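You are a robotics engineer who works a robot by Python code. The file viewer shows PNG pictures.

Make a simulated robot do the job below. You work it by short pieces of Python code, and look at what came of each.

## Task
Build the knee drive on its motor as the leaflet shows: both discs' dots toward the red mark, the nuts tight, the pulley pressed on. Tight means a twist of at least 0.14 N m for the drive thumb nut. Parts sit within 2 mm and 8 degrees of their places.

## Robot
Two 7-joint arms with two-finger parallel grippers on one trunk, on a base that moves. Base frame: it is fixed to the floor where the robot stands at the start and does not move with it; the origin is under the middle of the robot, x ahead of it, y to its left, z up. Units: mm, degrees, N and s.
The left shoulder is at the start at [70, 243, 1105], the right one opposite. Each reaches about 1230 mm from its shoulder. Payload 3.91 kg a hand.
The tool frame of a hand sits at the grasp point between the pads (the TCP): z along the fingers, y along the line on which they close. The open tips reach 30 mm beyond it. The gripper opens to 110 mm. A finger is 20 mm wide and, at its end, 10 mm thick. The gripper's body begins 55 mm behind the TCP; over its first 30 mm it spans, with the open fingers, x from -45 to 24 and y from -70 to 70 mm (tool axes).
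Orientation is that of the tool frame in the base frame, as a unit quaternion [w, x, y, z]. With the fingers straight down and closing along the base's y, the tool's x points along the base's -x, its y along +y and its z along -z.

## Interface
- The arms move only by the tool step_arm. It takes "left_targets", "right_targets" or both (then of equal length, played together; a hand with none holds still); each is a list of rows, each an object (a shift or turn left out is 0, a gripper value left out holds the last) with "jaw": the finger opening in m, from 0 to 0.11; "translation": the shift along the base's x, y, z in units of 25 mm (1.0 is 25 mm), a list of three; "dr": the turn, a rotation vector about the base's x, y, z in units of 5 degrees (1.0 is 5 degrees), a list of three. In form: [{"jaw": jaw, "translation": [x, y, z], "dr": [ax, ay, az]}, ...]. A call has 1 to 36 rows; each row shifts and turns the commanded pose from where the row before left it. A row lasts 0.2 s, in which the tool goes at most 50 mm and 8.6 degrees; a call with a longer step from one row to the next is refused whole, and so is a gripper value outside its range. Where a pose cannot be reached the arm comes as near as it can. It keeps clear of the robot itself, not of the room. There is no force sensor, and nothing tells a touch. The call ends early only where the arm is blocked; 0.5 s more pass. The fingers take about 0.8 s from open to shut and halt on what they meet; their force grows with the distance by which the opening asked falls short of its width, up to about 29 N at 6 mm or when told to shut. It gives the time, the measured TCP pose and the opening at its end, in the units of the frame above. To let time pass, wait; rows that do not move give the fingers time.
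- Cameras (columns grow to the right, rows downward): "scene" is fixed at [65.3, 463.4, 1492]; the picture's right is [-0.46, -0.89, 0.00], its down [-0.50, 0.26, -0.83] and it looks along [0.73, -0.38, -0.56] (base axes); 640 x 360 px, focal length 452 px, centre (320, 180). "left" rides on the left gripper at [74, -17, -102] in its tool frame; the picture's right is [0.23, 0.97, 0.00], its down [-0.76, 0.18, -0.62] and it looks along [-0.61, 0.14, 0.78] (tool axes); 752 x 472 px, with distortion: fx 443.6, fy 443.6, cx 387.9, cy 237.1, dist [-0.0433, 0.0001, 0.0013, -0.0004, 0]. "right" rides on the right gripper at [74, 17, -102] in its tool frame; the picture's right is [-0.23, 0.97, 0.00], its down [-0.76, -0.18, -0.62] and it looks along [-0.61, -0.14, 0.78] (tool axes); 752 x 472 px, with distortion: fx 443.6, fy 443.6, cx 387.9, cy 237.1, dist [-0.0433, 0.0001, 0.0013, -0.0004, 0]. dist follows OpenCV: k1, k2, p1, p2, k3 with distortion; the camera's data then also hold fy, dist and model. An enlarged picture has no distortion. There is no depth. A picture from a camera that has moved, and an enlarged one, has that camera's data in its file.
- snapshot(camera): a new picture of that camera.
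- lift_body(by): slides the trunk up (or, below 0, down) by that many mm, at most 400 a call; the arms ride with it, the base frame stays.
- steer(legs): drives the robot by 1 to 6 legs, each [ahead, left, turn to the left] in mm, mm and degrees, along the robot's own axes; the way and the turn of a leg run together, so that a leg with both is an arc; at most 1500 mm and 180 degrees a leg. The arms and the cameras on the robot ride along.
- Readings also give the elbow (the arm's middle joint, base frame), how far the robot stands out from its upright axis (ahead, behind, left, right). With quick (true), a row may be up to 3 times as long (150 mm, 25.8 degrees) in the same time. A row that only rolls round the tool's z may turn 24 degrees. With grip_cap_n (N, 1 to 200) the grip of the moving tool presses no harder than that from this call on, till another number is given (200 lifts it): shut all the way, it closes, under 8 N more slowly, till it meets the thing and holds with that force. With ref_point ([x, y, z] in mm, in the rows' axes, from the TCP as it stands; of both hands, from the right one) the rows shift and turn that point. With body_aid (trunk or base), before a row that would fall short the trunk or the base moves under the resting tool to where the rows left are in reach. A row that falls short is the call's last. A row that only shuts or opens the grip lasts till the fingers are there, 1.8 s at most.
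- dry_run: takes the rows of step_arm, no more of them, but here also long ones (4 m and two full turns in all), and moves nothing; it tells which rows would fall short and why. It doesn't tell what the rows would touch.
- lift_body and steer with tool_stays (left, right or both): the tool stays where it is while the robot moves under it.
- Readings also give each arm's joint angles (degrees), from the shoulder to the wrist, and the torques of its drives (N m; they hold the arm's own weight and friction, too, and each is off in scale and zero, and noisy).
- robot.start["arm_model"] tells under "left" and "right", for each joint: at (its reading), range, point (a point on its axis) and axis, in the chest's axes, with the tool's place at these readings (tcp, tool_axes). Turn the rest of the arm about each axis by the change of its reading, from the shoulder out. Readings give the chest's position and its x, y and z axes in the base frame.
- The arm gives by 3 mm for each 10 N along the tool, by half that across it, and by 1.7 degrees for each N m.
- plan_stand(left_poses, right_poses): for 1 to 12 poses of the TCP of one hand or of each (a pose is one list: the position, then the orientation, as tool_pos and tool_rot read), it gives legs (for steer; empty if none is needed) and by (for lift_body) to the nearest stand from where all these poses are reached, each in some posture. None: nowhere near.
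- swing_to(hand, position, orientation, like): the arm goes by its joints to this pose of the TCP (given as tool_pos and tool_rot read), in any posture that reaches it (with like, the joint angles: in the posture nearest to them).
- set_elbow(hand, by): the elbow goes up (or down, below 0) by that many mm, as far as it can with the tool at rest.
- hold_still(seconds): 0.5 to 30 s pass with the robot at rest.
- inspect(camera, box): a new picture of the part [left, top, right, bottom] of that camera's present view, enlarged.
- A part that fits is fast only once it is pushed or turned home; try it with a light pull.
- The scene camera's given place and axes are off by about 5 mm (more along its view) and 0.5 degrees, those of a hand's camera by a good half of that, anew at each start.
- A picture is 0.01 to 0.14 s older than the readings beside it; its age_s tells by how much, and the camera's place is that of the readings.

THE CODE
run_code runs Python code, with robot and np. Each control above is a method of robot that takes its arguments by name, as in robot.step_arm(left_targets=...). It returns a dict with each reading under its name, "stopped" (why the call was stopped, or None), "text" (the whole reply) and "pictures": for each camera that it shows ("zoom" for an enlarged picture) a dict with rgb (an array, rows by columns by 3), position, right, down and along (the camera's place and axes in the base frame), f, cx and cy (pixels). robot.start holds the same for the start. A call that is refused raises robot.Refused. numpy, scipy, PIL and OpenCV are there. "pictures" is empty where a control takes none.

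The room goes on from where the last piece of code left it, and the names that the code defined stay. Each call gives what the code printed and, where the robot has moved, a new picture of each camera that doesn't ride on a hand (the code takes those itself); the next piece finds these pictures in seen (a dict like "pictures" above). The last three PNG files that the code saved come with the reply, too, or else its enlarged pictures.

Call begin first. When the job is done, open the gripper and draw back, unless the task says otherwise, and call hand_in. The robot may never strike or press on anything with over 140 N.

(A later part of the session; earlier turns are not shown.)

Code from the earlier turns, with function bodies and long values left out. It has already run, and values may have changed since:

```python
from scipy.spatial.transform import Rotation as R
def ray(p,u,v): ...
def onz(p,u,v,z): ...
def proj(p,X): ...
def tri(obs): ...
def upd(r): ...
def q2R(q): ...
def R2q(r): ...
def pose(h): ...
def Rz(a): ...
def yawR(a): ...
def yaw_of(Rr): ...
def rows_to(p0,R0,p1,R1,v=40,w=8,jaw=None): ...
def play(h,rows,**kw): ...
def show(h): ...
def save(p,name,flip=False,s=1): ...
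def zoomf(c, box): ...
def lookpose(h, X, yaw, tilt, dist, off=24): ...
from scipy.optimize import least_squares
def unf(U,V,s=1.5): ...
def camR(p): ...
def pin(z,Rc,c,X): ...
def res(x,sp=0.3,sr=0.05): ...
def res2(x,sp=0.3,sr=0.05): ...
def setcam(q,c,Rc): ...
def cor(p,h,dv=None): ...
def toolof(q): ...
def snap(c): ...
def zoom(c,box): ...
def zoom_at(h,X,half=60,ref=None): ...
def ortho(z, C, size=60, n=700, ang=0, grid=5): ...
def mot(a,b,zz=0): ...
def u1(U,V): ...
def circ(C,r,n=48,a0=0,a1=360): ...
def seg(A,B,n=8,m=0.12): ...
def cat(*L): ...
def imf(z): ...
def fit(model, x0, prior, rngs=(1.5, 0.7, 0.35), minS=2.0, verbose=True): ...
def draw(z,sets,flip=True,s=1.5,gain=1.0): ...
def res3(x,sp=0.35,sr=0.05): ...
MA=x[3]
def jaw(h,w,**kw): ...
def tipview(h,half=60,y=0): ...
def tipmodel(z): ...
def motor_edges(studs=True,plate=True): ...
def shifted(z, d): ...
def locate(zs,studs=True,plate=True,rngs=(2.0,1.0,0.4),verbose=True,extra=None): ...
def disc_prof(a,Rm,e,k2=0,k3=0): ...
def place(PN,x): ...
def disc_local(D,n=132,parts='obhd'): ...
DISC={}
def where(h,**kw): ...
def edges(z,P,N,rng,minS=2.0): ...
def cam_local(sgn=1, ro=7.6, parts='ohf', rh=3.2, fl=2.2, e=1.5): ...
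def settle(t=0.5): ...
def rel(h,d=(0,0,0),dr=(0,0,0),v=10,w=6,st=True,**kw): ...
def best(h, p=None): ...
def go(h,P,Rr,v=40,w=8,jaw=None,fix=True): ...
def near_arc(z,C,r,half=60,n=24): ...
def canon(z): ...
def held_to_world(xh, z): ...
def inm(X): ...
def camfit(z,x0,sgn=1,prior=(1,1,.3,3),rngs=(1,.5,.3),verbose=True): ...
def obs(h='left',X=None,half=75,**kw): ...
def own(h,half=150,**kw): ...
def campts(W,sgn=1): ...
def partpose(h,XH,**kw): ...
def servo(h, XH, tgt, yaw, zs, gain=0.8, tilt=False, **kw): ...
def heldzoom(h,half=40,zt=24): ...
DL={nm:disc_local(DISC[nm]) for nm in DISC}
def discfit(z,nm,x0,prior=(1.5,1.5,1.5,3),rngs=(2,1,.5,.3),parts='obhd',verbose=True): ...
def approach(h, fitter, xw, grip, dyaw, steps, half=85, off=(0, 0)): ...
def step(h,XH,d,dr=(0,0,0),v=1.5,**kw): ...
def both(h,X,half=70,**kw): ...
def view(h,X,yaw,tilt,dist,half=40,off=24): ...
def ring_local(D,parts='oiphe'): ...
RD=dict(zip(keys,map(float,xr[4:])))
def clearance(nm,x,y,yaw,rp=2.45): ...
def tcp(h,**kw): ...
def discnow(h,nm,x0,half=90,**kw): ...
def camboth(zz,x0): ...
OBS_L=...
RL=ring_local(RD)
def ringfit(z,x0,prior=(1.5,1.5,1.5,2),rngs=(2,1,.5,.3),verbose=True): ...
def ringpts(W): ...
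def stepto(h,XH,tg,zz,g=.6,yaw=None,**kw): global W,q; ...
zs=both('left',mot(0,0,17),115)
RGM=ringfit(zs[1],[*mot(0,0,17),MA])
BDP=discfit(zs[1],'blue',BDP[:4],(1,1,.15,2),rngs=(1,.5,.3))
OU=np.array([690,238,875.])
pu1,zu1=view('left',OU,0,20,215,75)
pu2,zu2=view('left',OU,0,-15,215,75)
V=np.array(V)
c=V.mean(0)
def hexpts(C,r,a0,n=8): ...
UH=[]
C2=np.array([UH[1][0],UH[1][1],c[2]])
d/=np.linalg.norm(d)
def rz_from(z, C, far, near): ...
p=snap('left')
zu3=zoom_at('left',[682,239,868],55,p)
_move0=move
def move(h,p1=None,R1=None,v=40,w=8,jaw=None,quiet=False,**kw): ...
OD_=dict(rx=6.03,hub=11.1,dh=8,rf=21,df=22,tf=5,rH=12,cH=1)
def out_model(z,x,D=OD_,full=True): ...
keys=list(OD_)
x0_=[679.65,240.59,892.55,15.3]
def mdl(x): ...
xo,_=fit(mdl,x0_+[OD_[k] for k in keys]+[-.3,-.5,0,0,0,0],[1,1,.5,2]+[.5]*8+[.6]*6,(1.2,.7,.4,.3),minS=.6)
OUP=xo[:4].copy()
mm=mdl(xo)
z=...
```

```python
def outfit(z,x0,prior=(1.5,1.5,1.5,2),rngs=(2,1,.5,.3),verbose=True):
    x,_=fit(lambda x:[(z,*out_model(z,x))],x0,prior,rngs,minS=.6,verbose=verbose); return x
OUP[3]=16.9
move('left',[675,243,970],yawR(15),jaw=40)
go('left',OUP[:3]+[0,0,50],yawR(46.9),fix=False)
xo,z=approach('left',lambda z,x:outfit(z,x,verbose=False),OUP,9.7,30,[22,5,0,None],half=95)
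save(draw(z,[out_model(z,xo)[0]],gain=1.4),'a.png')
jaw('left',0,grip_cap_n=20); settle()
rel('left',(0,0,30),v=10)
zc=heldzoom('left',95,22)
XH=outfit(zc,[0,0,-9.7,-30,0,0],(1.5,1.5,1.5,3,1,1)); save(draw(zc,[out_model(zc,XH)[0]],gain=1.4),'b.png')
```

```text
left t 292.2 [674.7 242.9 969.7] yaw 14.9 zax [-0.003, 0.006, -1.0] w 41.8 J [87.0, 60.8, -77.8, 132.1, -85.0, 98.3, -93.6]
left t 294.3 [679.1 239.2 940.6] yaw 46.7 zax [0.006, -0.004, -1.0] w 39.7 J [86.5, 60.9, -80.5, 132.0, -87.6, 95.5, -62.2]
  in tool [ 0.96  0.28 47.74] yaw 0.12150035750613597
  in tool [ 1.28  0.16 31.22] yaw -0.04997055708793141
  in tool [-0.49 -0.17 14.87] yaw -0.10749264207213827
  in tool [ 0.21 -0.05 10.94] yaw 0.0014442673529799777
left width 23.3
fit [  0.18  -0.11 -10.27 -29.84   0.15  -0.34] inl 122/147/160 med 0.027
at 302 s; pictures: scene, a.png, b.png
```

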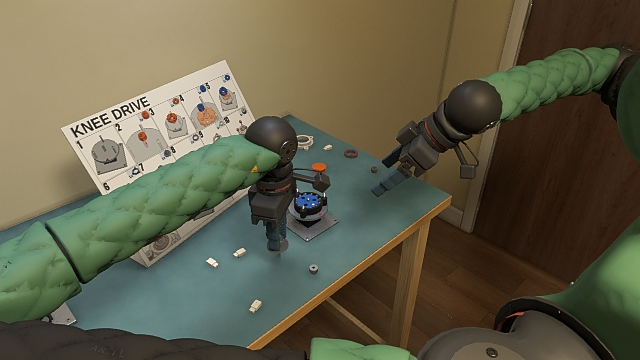

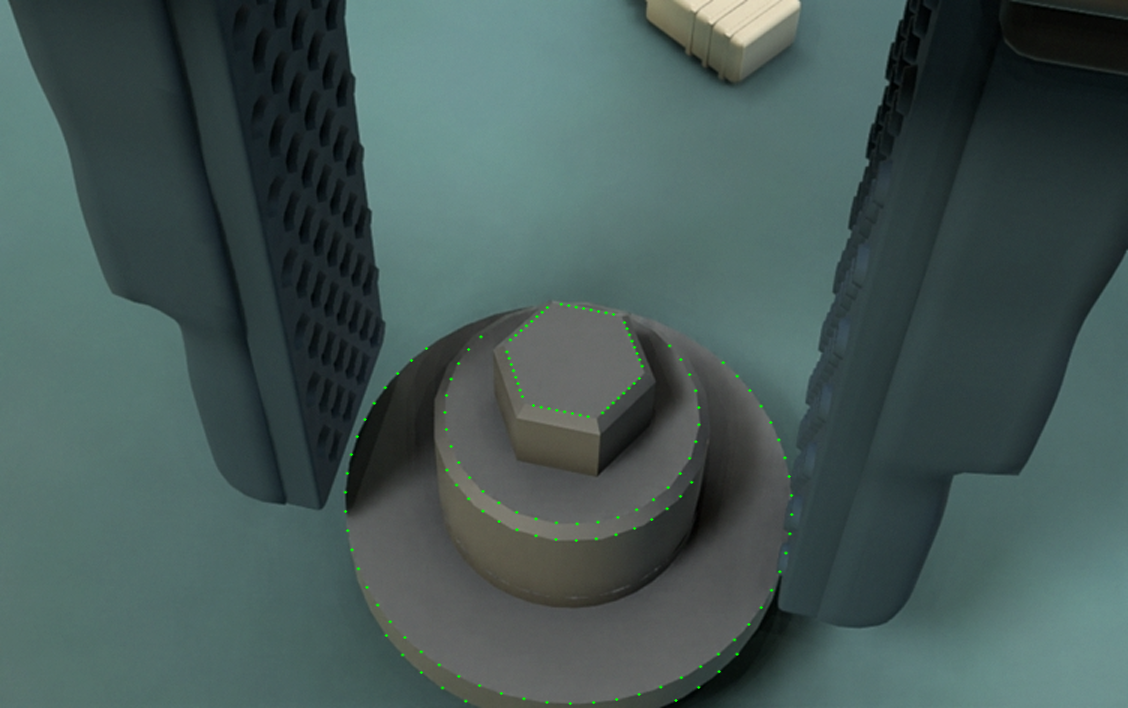

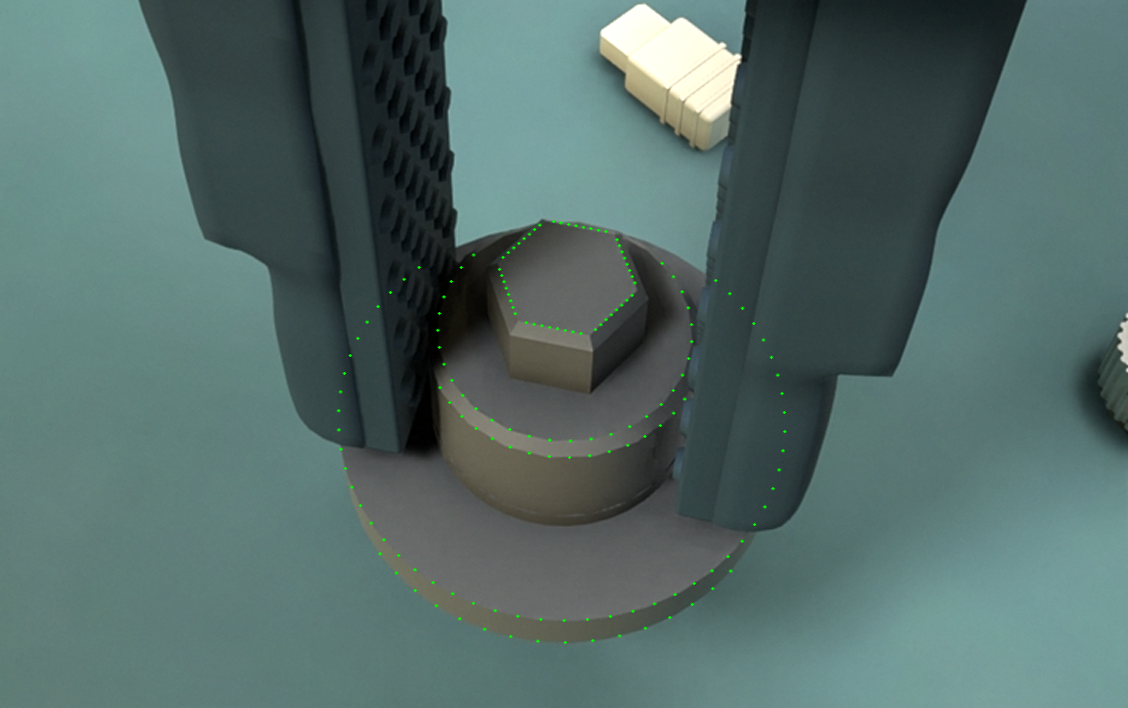

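```python
def lower_ref(XH,dz):
    X=np.array(XH,float).copy(); Rr=R.from_rotvec(np.radians([X[4],X[5],0])); X[:3]+=Rr.apply([0,0,-dz]); return X
XP=lower_ref(XH,42)   # reference: centre between the pin tips
yw=MA-30-XH[3]
T=mot(0,0,40)-Rz(yw).apply(XP[:3])
move('left',[685,235,T[2]+8],yawR(40))
go('left',T,yawR(yw),fix=False)
EX=cat(place(ring_local(RD,'oipe'),RGM),place(disc_local(DISC['blue'],parts='o'),BDP))
TG=(-0.1,0.1)
W,q=servo('left',XP,TG,-30,[30,23],tilt=True,extra=EX,rngs=(3,1.5,.8,.4))
def outpts(W):
    L=[circ(Rz(W[3]+30+120*k).apply([14.5,0,dz])+W[:3],2.5,14)[0] for k in range(3) for dz in (1,8)]
    L+=[circ(W[:3]+[0,0,15],20.9,50)[0],circ(W[:3]+[0,0,20],20.9,50)[0]]
    return np.vstack(L)
o=obs('right',X=mot(0,0,20),half=65,extra=EX)
save(draw(q,[motor_edges()[0],outpts(W),EX[0]]),'b.png'); save(draw(o,[motor_edges()[0],outpts(W)],gain=1.4),'c.png')
```

```text
left t 302.7 [683.7 232.5 994.4] yaw 40.1 zax [0.005, 0.004, -1.0] w 23.3 J [94.9, 59.7, -83.5, 130.6, -81.9, 96.6, -68.4]
left t 305.0 [767.4 134.5 986.6] yaw 16.7 zax [-0.003, 0.004, -1.0] w 23.3 J [94.5, 45.3, -85.0, 118.7, -83.6, 95.7, -89.6]
at [ 2.58  3.61 39.29] yaw err -0.20 tilt [0.41 0.08]
at [ 1.55 -0.63 29.99] yaw err 0.29 tilt [ 0.15 -0.36]
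at [-0.5  -0.13 22.46] yaw err -0.19 tilt [-0.12 -0.11]
fit [-0.74 -0.52  0.35  0.08  0.09 -0.08] inl 308/435/570 med 0.047
at 308 s; pictures: scene, b.png, c.png
```

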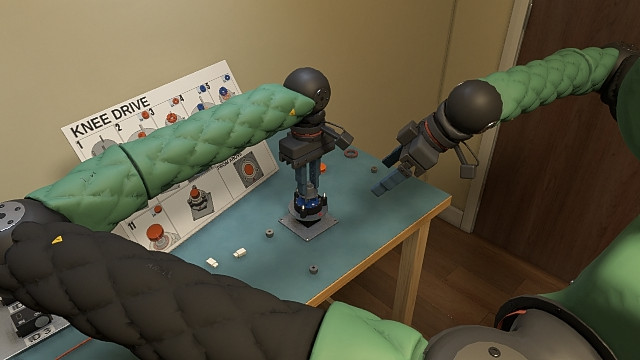

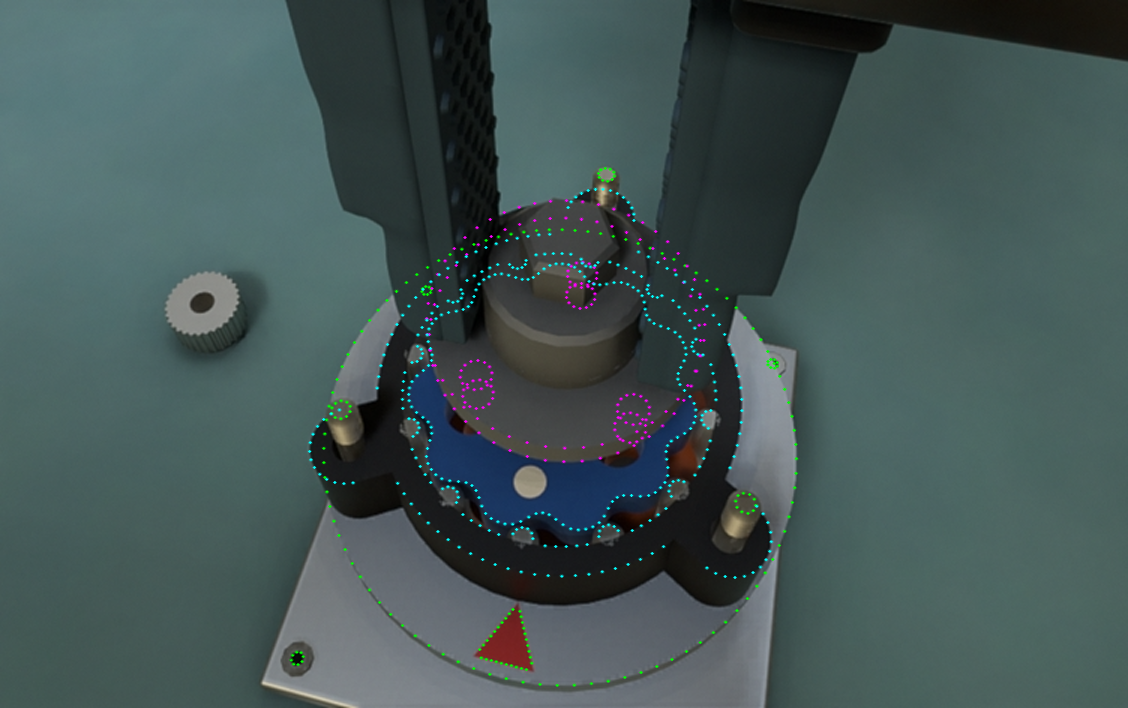

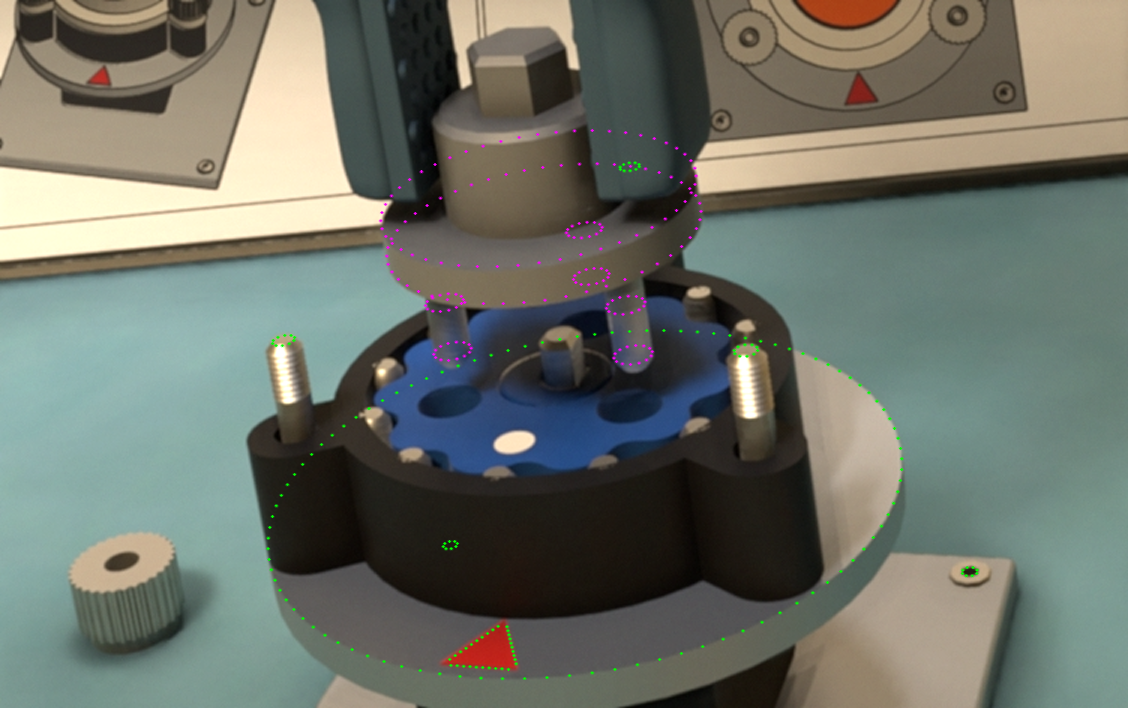

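```python
EX=place(ring_local(RD,'oipe'),RGM)
for zz in [18.5,14,10.5,6]:
    stepto('left',XP,TG,zz,yaw=-29.8,extra=EX)
    if inm(W)[2]-zz>1.2: break
zc=heldzoom('left',95,22); X2=outfit(zc,XH,(1.5,1.5,1.5,3,1,1))
o=obs('right',X=mot(0,0,20),half=65,extra=EX); save(draw(o,[outpts(W)],gain=1.4),'c.png')
```

```text
step [ 0.24  0.14 -3.96] -> [ 0.05 -0.7  19.9 ] yaw -29.80 tilt [-0.11 -0.11]
fit [  0.3   -0.09 -10.48 -30.07   0.14  -0.15] inl 123/144/160 med 0.033
fit [-0.73 -0.55  0.32  0.08  0.1  -0.08] inl 259/315/438 med 0.035
at 310 s; pictures: scene, c.png
```

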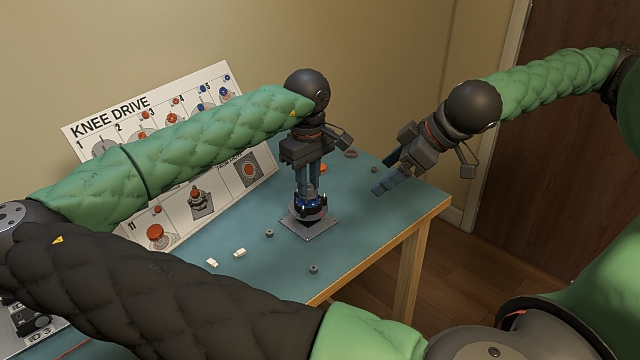

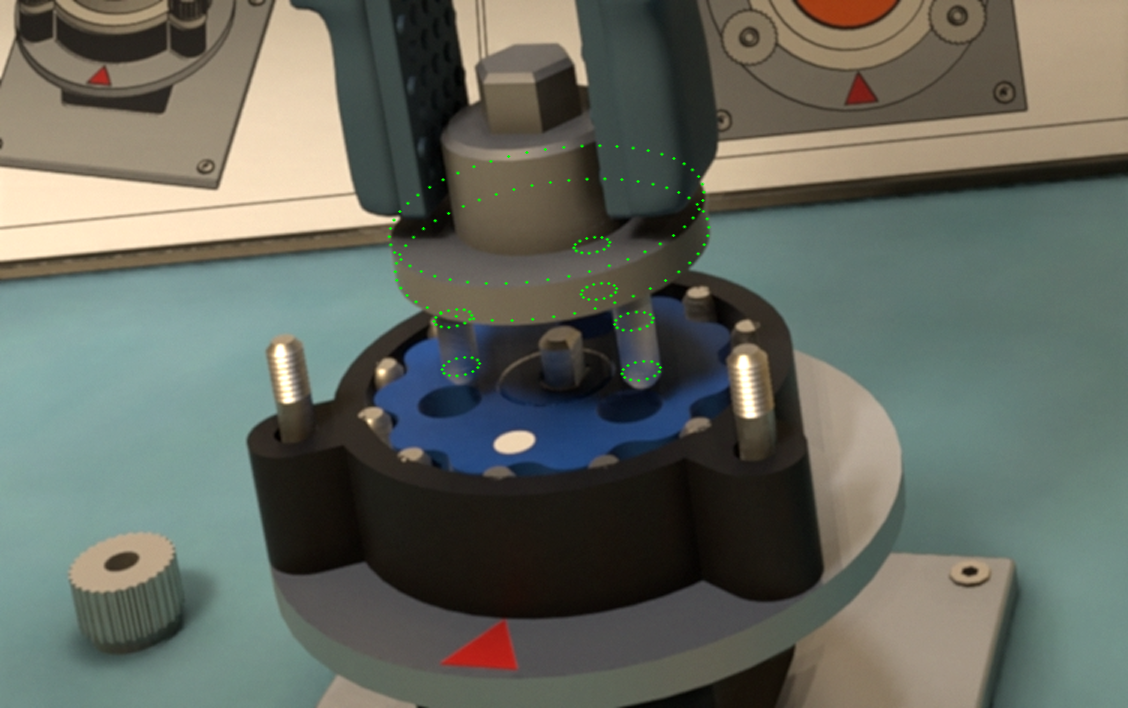

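```python
for zz,tg in [(17.8,(0,.5)),(13.5,(0,.4)),(10.3,(0,0.1)),(5.5,(0,0.0))]:
    stepto('left',XP,tg,zz,yaw=-29.8,extra=EX)
    if inm(W)[2]-zz>1.8: break
zc=heldzoom('left',95,22); X2=outfit(zc,XH,(1.5,1.5,1.5,3,1,1))
o=obs('right',X=mot(0,0,20),half=65,extra=EX); save(draw(o,[outpts(W)],gain=1.4),'c.png')
```

```text
step [-0.03  0.72 -2.1 ] -> [ 0.13 -0.78 17.04] yaw -29.82 tilt [-0.14 -0.17]
step [-0.08  0.71 -3.54] -> [-0.5  -0.08 13.68] yaw -29.82 tilt [-0.14 -0.16]
step [ 0.3   0.11 -3.38] -> [0.25 0.35 9.88] yaw -29.78 tilt [-0.11 -0.15]
step [-0.15 -0.21 -4.38] -> [ 0.01 -0.06  5.02] yaw -29.81 tilt [-0.15 -0.14]
fit [  0.23  -0.1  -10.35 -30.01   0.18  -0.19] inl 118/142/160 med 0.034
fit [-0.86 -0.44  0.29  0.08  0.11 -0.05] inl 246/302/438 med 0.041
at 315 s; pictures: scene, c.png
```

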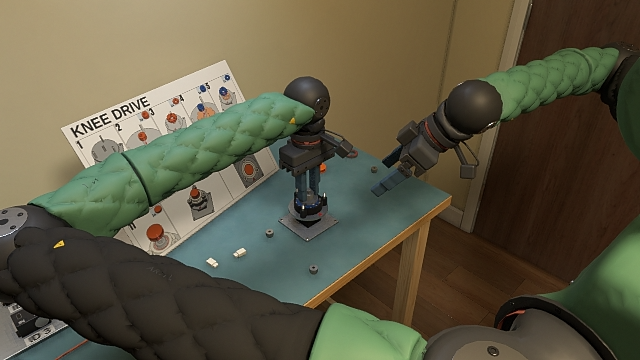

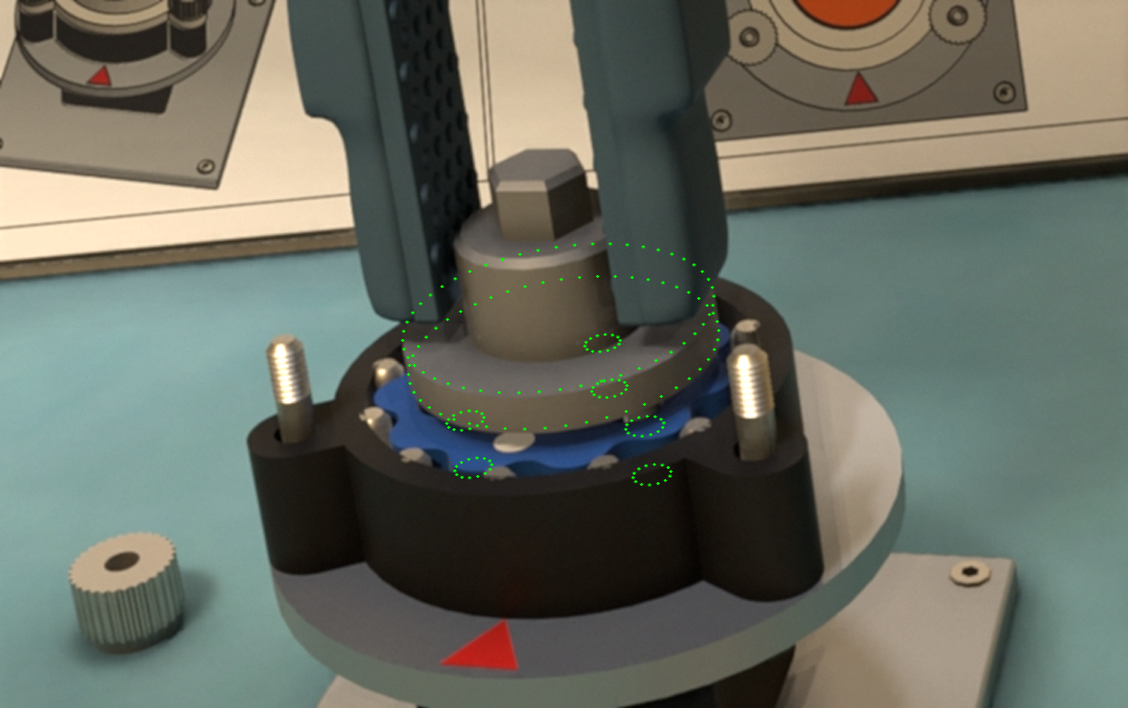

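```python
stepto('left',XP,(0,0),2.2,extra=EX)
stepto('left',XP,(0,0),-0.8,extra=EX)
o=obs('right',X=mot(0,0,20),half=65,extra=EX); save(draw(o,[outpts(W)],gain=1.4),'c.png')
```

```text
step [-0.    0.04 -2.82] -> [-0.49  0.26  2.23] yaw -29.81 tilt [-0.13 -0.16]
step [ 0.29 -0.16 -3.03] -> [-0.16 -0.12  1.89] yaw -29.80 tilt [-0.09 -0.18]
fit [-0.93 -0.47  0.17  0.06  0.12 -0.05] inl 241/302/438 med 0.040
at 317 s; pictures: scene, c.png
```

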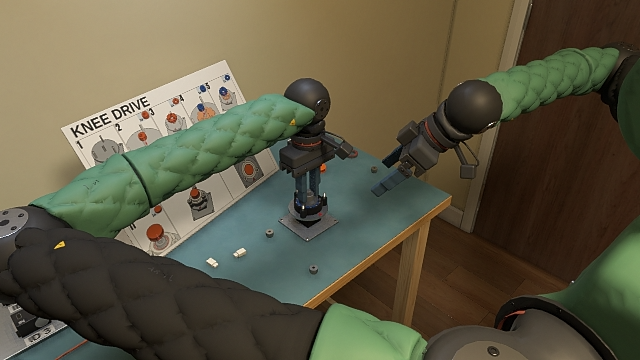

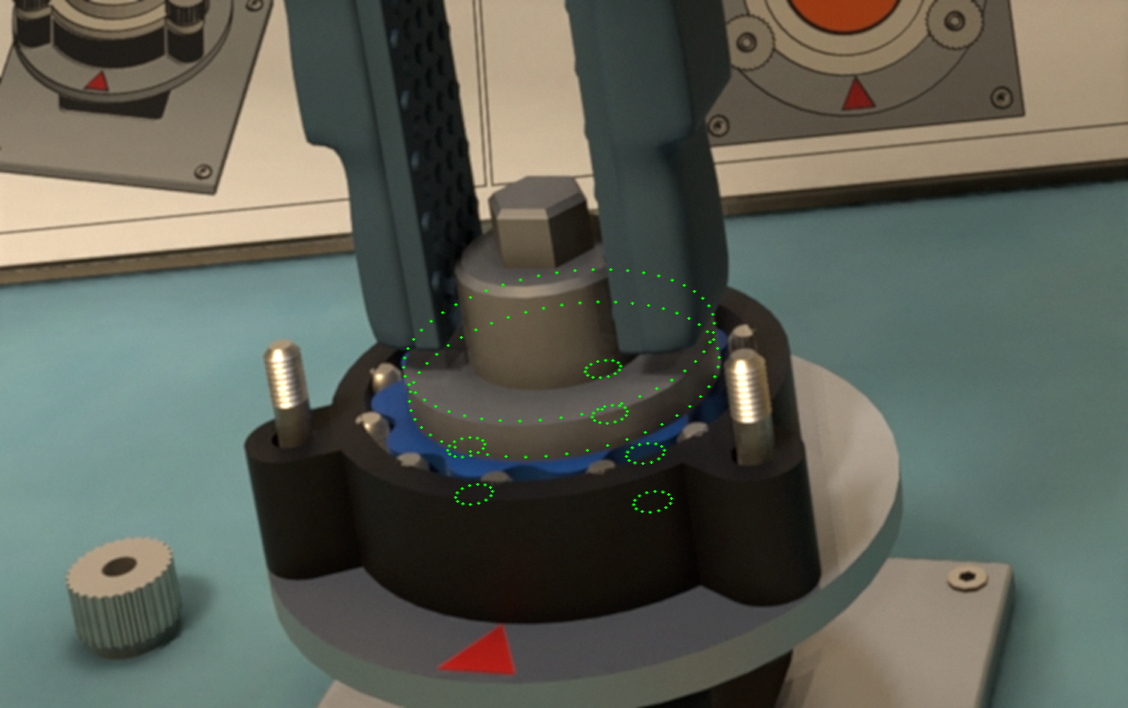

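```python
rel('left',(0,0,2.3)); jaw('left',36); rel('left',(0,0,50),v=8)
zs=both('left',mot(0,0,30),95,extra=EX)
o=obs('right',X=mot(0,0,20),half=65,extra=EX)
OUM,_=fit(lambda x:[(z,*out_model(z,x)) for z in [zs[1],o]],[*mot(0,0,43.9),MA-30,0,0],[1,1,1,2,1,1],(1,.5,.3),minS=.6); print(inm(OUM),OUM[3]-MA)
save(draw(zs[1],[out_model(zs[1],OUM)[0]],gain=1.3),'a.png')
move('right',[760,-40,1030],yawR(10),jaw=90)
move('left',[720,220,1050],yawR(-10),jaw=90)
go('left',*OBS_L,fix=False)
BE=np.array([972,-98,857.])
pe1,ze1=view('right',BE,0,20,200,60); save(ze1,'b.png',True,1.5)
pe2,ze2=view('right',BE,0,-15,200,60); save(ze2,'c.png',True,1.5)
```

```text
left width 36.2
fit [ 0.09  0.46 -1.28  0.01  0.09  0.14] inl 604/697/876 med 0.037
fit [-0.83 -0.6   0.23  0.06  0.13 -0.08] inl 268/335/438 med 0.041
fit [766.8  131.71 937.69 -12.73   0.1    0.19] inl 243/313/320 med 0.056
[ 0.22 -0.17 43.11] -29.502042874115403
right t 323.1 [ 760.3  -38.  1028.1] yaw 10.0 zax [-0.002, -0.0, -1.0] w 90.4 J [97.4, 35.2, -84.8, 115.8, -80.9, 95.7, -108.7]
left t 324.9 [ 717.3  219.7 1049.6] yaw -10.1 zax [-0.002, -0.004, -1.0] w 90.1 J [95.5, 55.8, -79.2, 125.0, -78.8, 100.4, -119.5]
left t 327.6 [ 654.8  260.3 1042.7] yaw -52.4 zax [0.367, -0.475, -0.8] w 90.1 J [84.2, 78.9, -69.7, 140.8, -86.5, 63.6, -168.9]
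right t 330.0 [993.3 -95.6 932.8] yaw -0.2 zax [-0.341, -0.001, -0.94] w 90.4 J [90.1, 25.4, -89.0, 72.8, -75.5, 104.0, -130.5]
right t 331.9 [947.3 -98.2 932.6] yaw 0.3 zax [0.254, -0.001, -0.967] w 90.4 J [91.8, 36.2, -90.9, 100.1, -102.3, 83.3, -115.6]
at 332 s; pictures: scene, a.png, b.png, c.png
```

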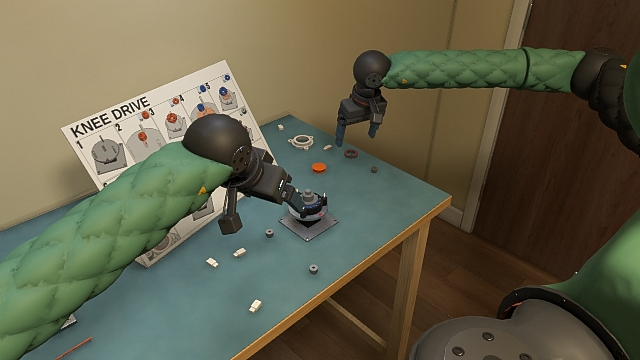

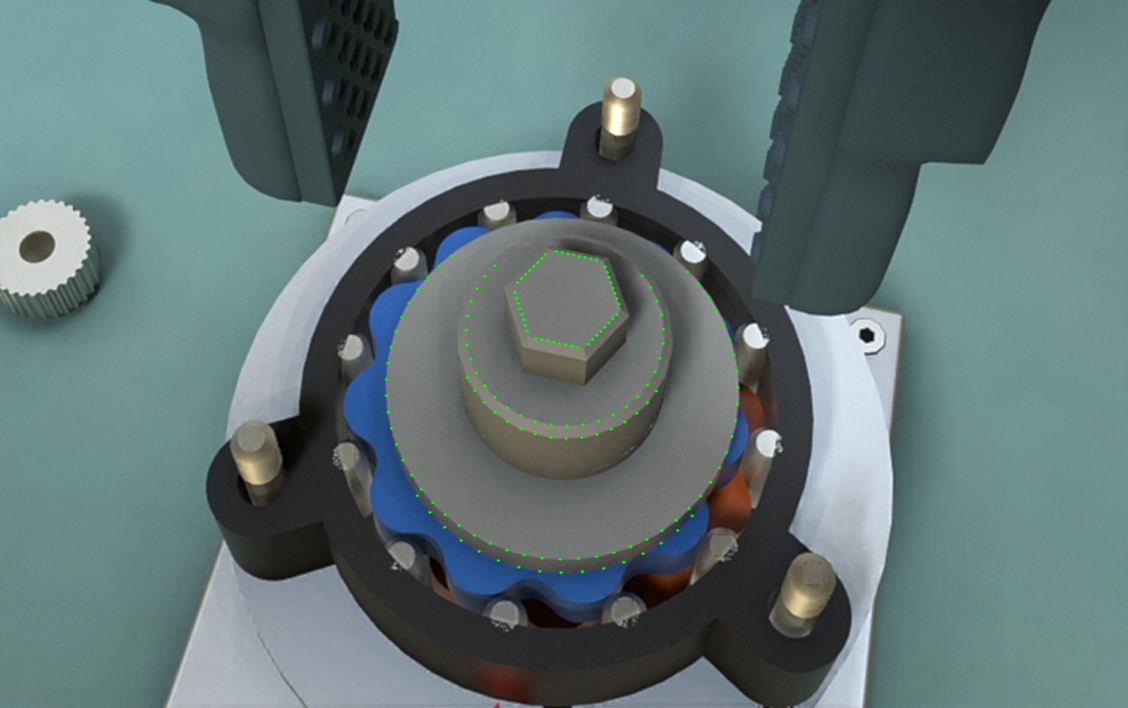

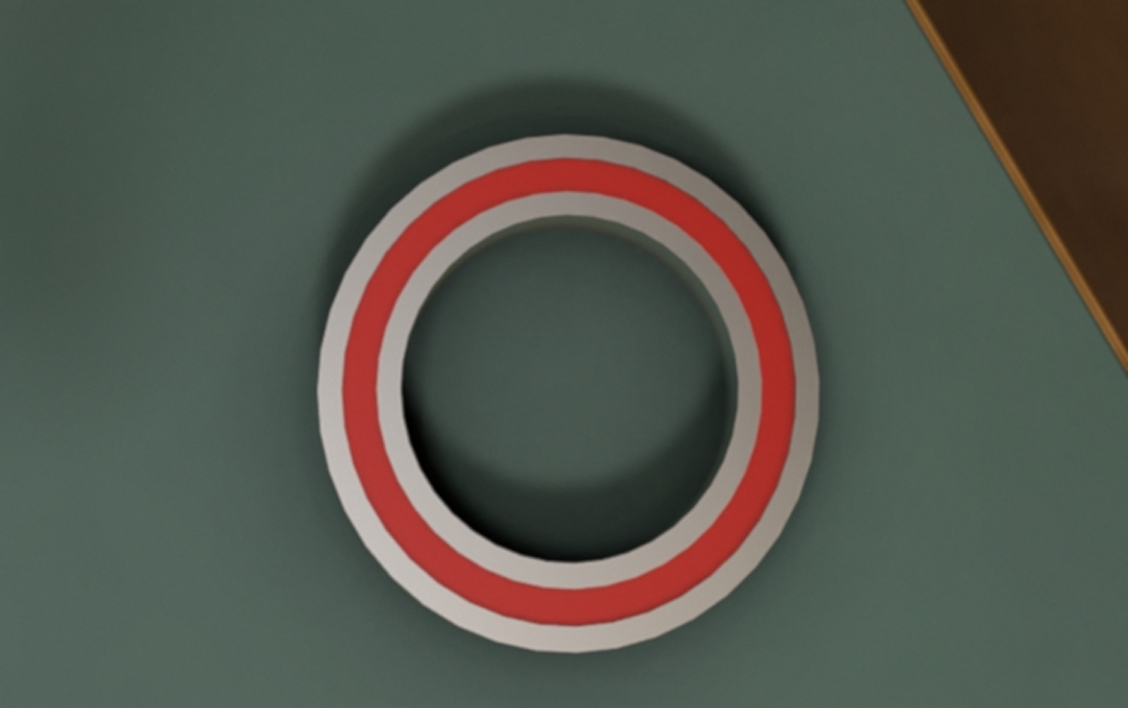

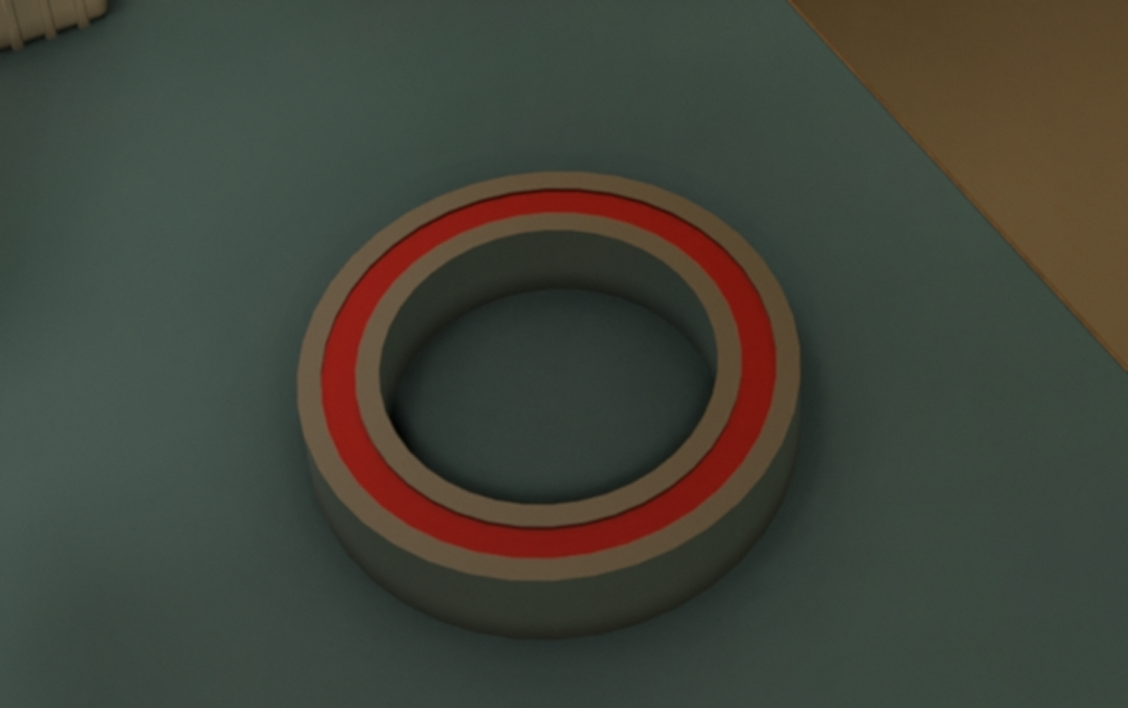

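```python
BD_=dict(ro=18.5,r2=16.7,r1=14.3,ri=12.4,h=7)
def bear_model(z,x,D=BD_,full=True):
    C=np.asarray(x[:3]); Rr=R.identity()
    if len(x)>=6: Rr=R.from_rotvec(np.radians([x[4],x[5],0]))
    cl=Rr.inv().apply(z['position']-C); a=np.degrees(np.arctan2(cl[1],cl[0]))
    L=[circ([0,0,0],D[k],48) for k in ['ro','r2','r1','ri']]
    if full: L+=[circ([0,0,-D['h']],D['ro'],16,a-50,a+50),circ([0,0,-D['h']],D['ri'],12,a+140,a+220)]
    P,N=cat(*L); return Rr.apply(P)+C,Rr.apply(N)
c,e=tri([(ze1,*unf(570,388)),(ze2,*unf(549,363))]); print(c,e)
keys=list(BD_)
def mdl(x):
    D=dict(zip(keys,x[3:8])); return [(ze1,*bear_model(ze1,x[:3]+x[8:11],D,False)),(ze2,*bear_model(ze2,x[:3],D))]
xb,_=fit(mdl,[*c]+[BD_[k] for k in keys]+[0,0,0],[1,1,.5]+[.5]*5+[.6]*3,(.8,.6,.4,.3),minS=.6)
print(dict(zip(keys,np.round(xb[3:8],2))))
k=18.47/xb[3]
BD_.update(dict(zip(keys,map(float,xb[3:8]*k)))); print(BD_)
def bearfit(z,x0,prior=(1.5,1.5,1.5,1),rngs=(.9,.6,.4,.3),verbose=True):
    x,_=fit(lambda x:[(z,*bear_model(z,x))],x0,prior,rngs,minS=.8,verbose=verbose); return x
def redcentre(z,X,zz,rad=30):
    # coarse centre of the red seal on the plane z=zz
    im=ortho(z,np.array([X[0],X[1],zz]),2*rad,300,0,0).astype(float); m=(im[...,0]>2.2*im[...,1])&(im[...,0]>50)
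    ii,jj=np.nonzero(m); s=2*rad/300; a=(149.5-ii)*s; b=(149.5-jj)*s
    A=np.stack([2*a,2*b,np.ones_like(a)],1); sol=np.linalg.lstsq(A,a*a+b*b,rcond=None)[0]
    return np.array([X[0]+sol[0],X[1]+sol[1],zz])
BEP=np.array([*xb[:3],16.8])
go('right',BEP[:3]+[0,0,55],yawR(16.8),jaw=52,fix=False)
fitb=lambda z,x:bearfit(z,[*redcentre(z,x,x[2]),16.8],verbose=False)
xb,z=approach('right',fitb,BEP,24.3,0,[12,3,0,None],half=75)
save(draw(z,[bear_model(z,xb)[0]]),'a.png')
```

```text
[969.13 -97.12 859.57] [0.53, 0.53]
fit [969.4  -96.56 859.59  18.32  16.57  14.07  12.31   6.93  -0.05  -1.14  -0.09] inl 412/412/412 med 0.012
{'ro': np.float64(18.32), 'r2': np.float64(16.57), 'r1': np.float64(14.07), 'ri': np.float64(12.31), 'h': np.float64(6.93)}
{'ro': 18.47, 'r2': 16.70717962376916, 'r1': 14.191468631910862, 'ri': 12.411972228606977, 'h': 6.98750598368623}
right t 333.5 [968.5 -95.1 913. ] yaw 16.7 zax [-0.002, 0.002, -1.0] w 54.3 J [90.4, 32.0, -90.9, 89.0, -89.8, 88.8, -139.7]
  in tool [-0.08 -2.05 55.52] yaw 0.2931724011448047
  in tool [ 0.09  1.   37.17] yaw 0.20657365914606274
  in tool [-0.91 -0.36 27.48] yaw -0.2983390215754156
  in tool [ 0.42  0.13 24.42] yaw 0.15819435859059183
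at 338 s; pictures: scene, a.png
```

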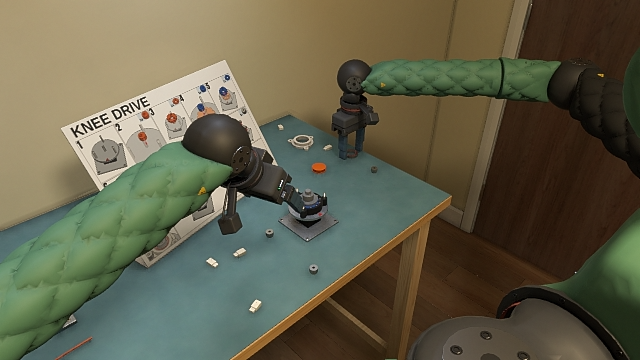

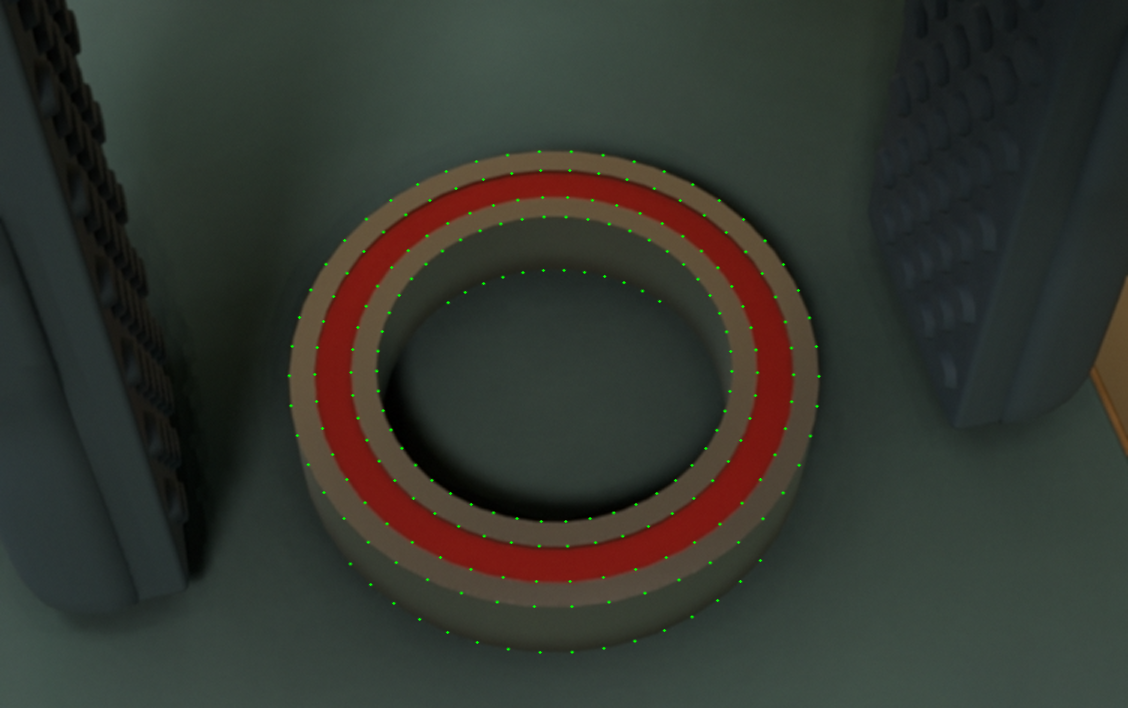

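```python
jaw('right',0,grip_cap_n=22); settle()
rel('right',(0,0,25),v=10)
zc=heldzoom('right',80)
XH=bearfit(zc,[*redcentre(zc,[0,0],-24.3),0,0,0],(1.5,1.5,1.5,.01,2,2)); save(draw(zc,[bear_model(zc,XH)[0]]),'a.png')
T=mot(.2,-.15,60)-Rz(MA).apply(XH[:3])
move('right',[920,-40,T[2]+15],yawR(MA))
go('right',T+[0,0,3],yawR(MA),fix=False)
TG=inm(OUM)[:2]
W,q=servo('right',XH,TG,0,[55,48],tilt=True,extra=EX,rngs=(3,1.5,.8,.4))
o=obs('left',X=mot(0,0,20),half=65,extra=EX)
save(draw(q,[motor_edges()[0],bear_model(q,W)[0],EX[0]]),'b.png'); save(draw(o,[out_model(o,OUM)[0],bear_model(o,W)[0]],gain=1.3),'c.png')
```

```text
right width 36.0
fit [ -0.55   0.29 -24.53   0.    -0.1   -0.02] inl 216/220/220 med 0.013
right t 341.7 [918.8 -39.6 995.7] yaw 16.7 zax [0.002, 0.0, -1.0] w 36.0 J [94.5, 29.7, -87.3, 94.4, -86.1, 94.2, -131.7]
right t 343.8 [769.1 133.1 980.9] yaw 17.2 zax [-0.002, -0.0, -1.0] w 36.0 J [94.6, 17.4, -87.8, 104.9, -85.0, 92.0, -109.5]
at [ 2.95 -0.1  60.01] yaw err -0.34 tilt [0.06 0.22]
at [ 0.32 -0.62 56.62] yaw err 0.14 tilt [0.04 0.24]
at [-0.8  -1.19 47.67] yaw err 0.18 tilt [-0.32 -0.19]
fit [ 0.46  1.06 -1.09  0.1   0.05  0.09] inl 254/332/438 med 0.053
at 346 s; pictures: scene, a.png, b.png, c.png
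```

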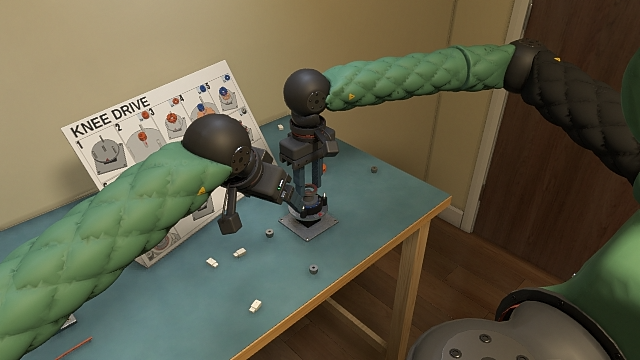

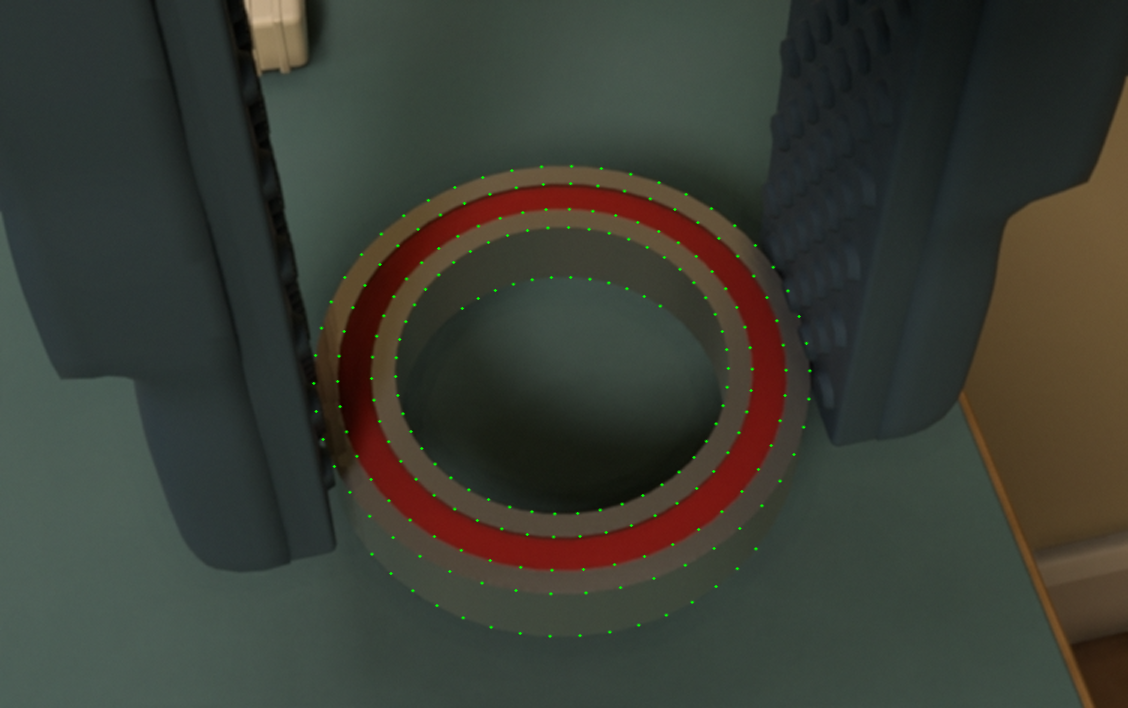

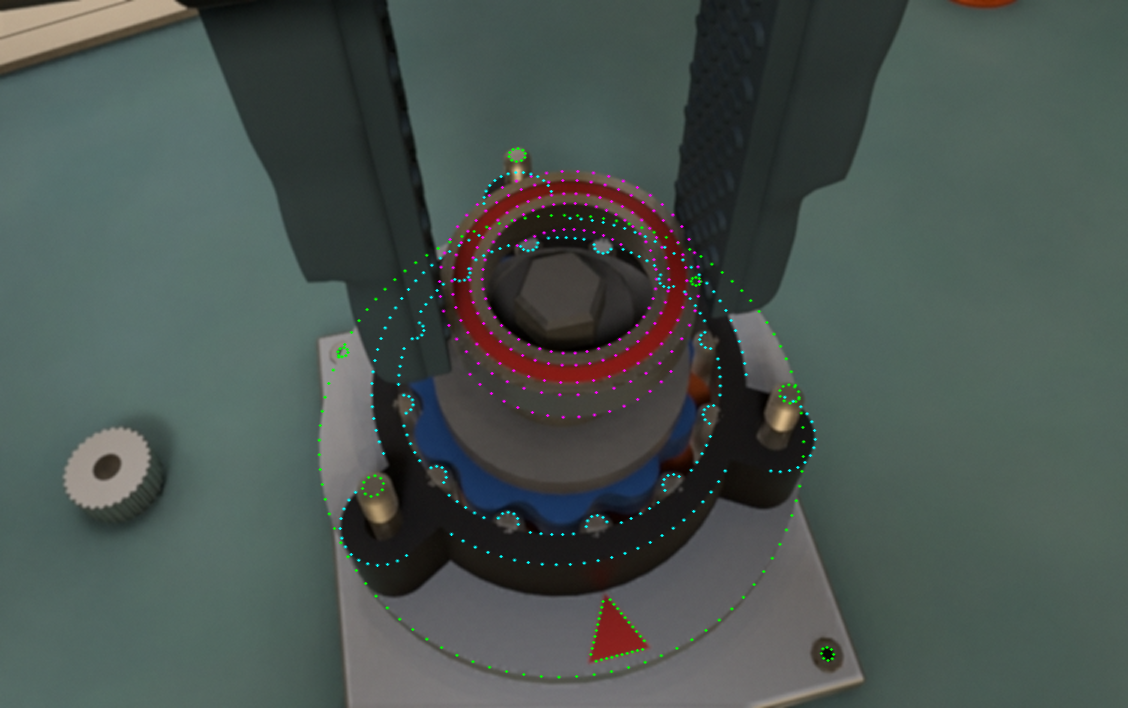

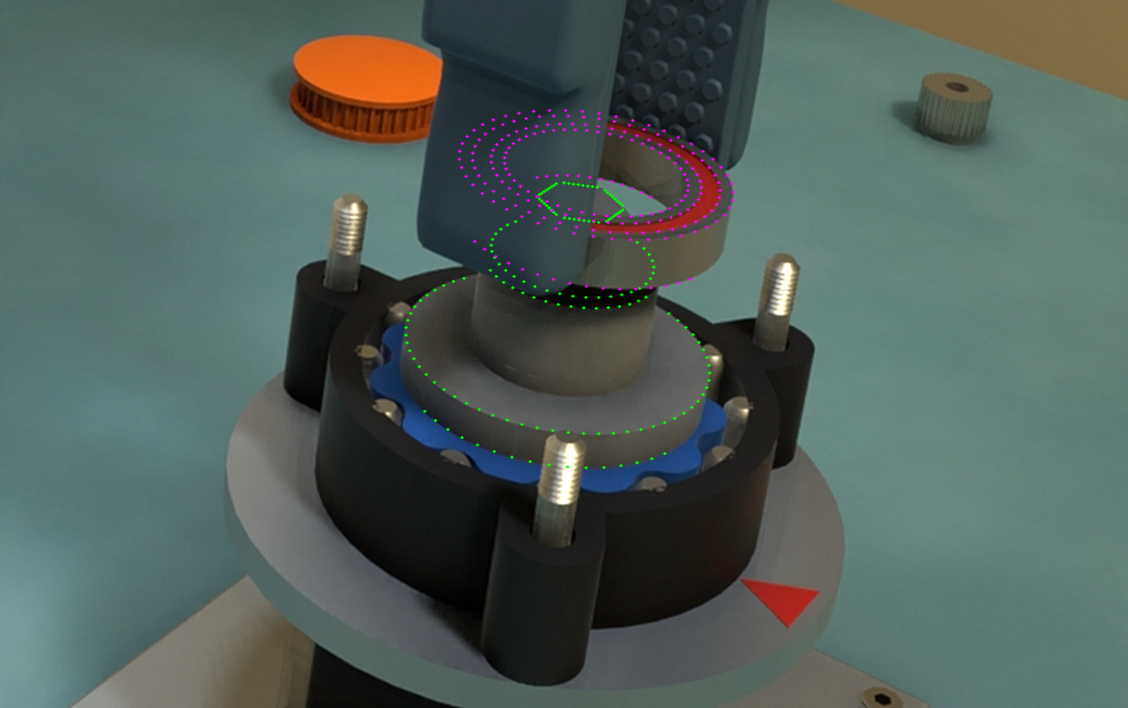

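```python
for zz in [45.5,43.7]: stepto('right',XH,TG,zz,g=.7,extra=EX)
if np.linalg.norm(inm(W)[:2]-TG)>.7: stepto('right',XH,TG,43.2,g=.7,extra=EX)
for zz in [39,33,29.5]:
    stepto('right',XH,TG,zz,g=.5,extra=EX)
    if inm(W)[2]-zz>1.8: break
zc=heldzoom('right',80); X2=bearfit(zc,XH,(1.5,1.5,1.5,.01,2,2))
o=obs('left',X=mot(0,0,20),half=55,extra=EX); save(draw(o,[bear_model(o,W)[0]],gain=1.3),'c.png')
```

```text
step [ 0.71  0.72 -2.17] -> [-0.27 -0.49 45.81] yaw -0.18 tilt [-0.28 -0.17]
step [ 0.34  0.23 -2.11] -> [ 0.19  0.07 43.58] yaw -0.17 tilt [-0.3  -0.14]
step [ 0.01 -0.12 -4.58] -> [ 0.17  0.48 39.49] yaw -0.17 tilt [-0.29 -0.14]
step [ 0.02 -0.32 -6.49] -> [-0.53 -0.31 32.7 ] yaw -0.17 tilt [-0.25 -0.22]
step [ 0.38  0.07 -3.2 ] -> [ 0.18  0.12 30.01] yaw -0.18 tilt [-0.29 -0.16]
fit [ -0.49   0.28 -24.61   0.    -0.04  -0.24] inl 173/196/220 med 0.024
fit [ 0.48  1.24 -1.12  0.11  0.06  0.1 ] inl 213/276/438 med 0.047
at 354 s; pictures: scene, c.png
```

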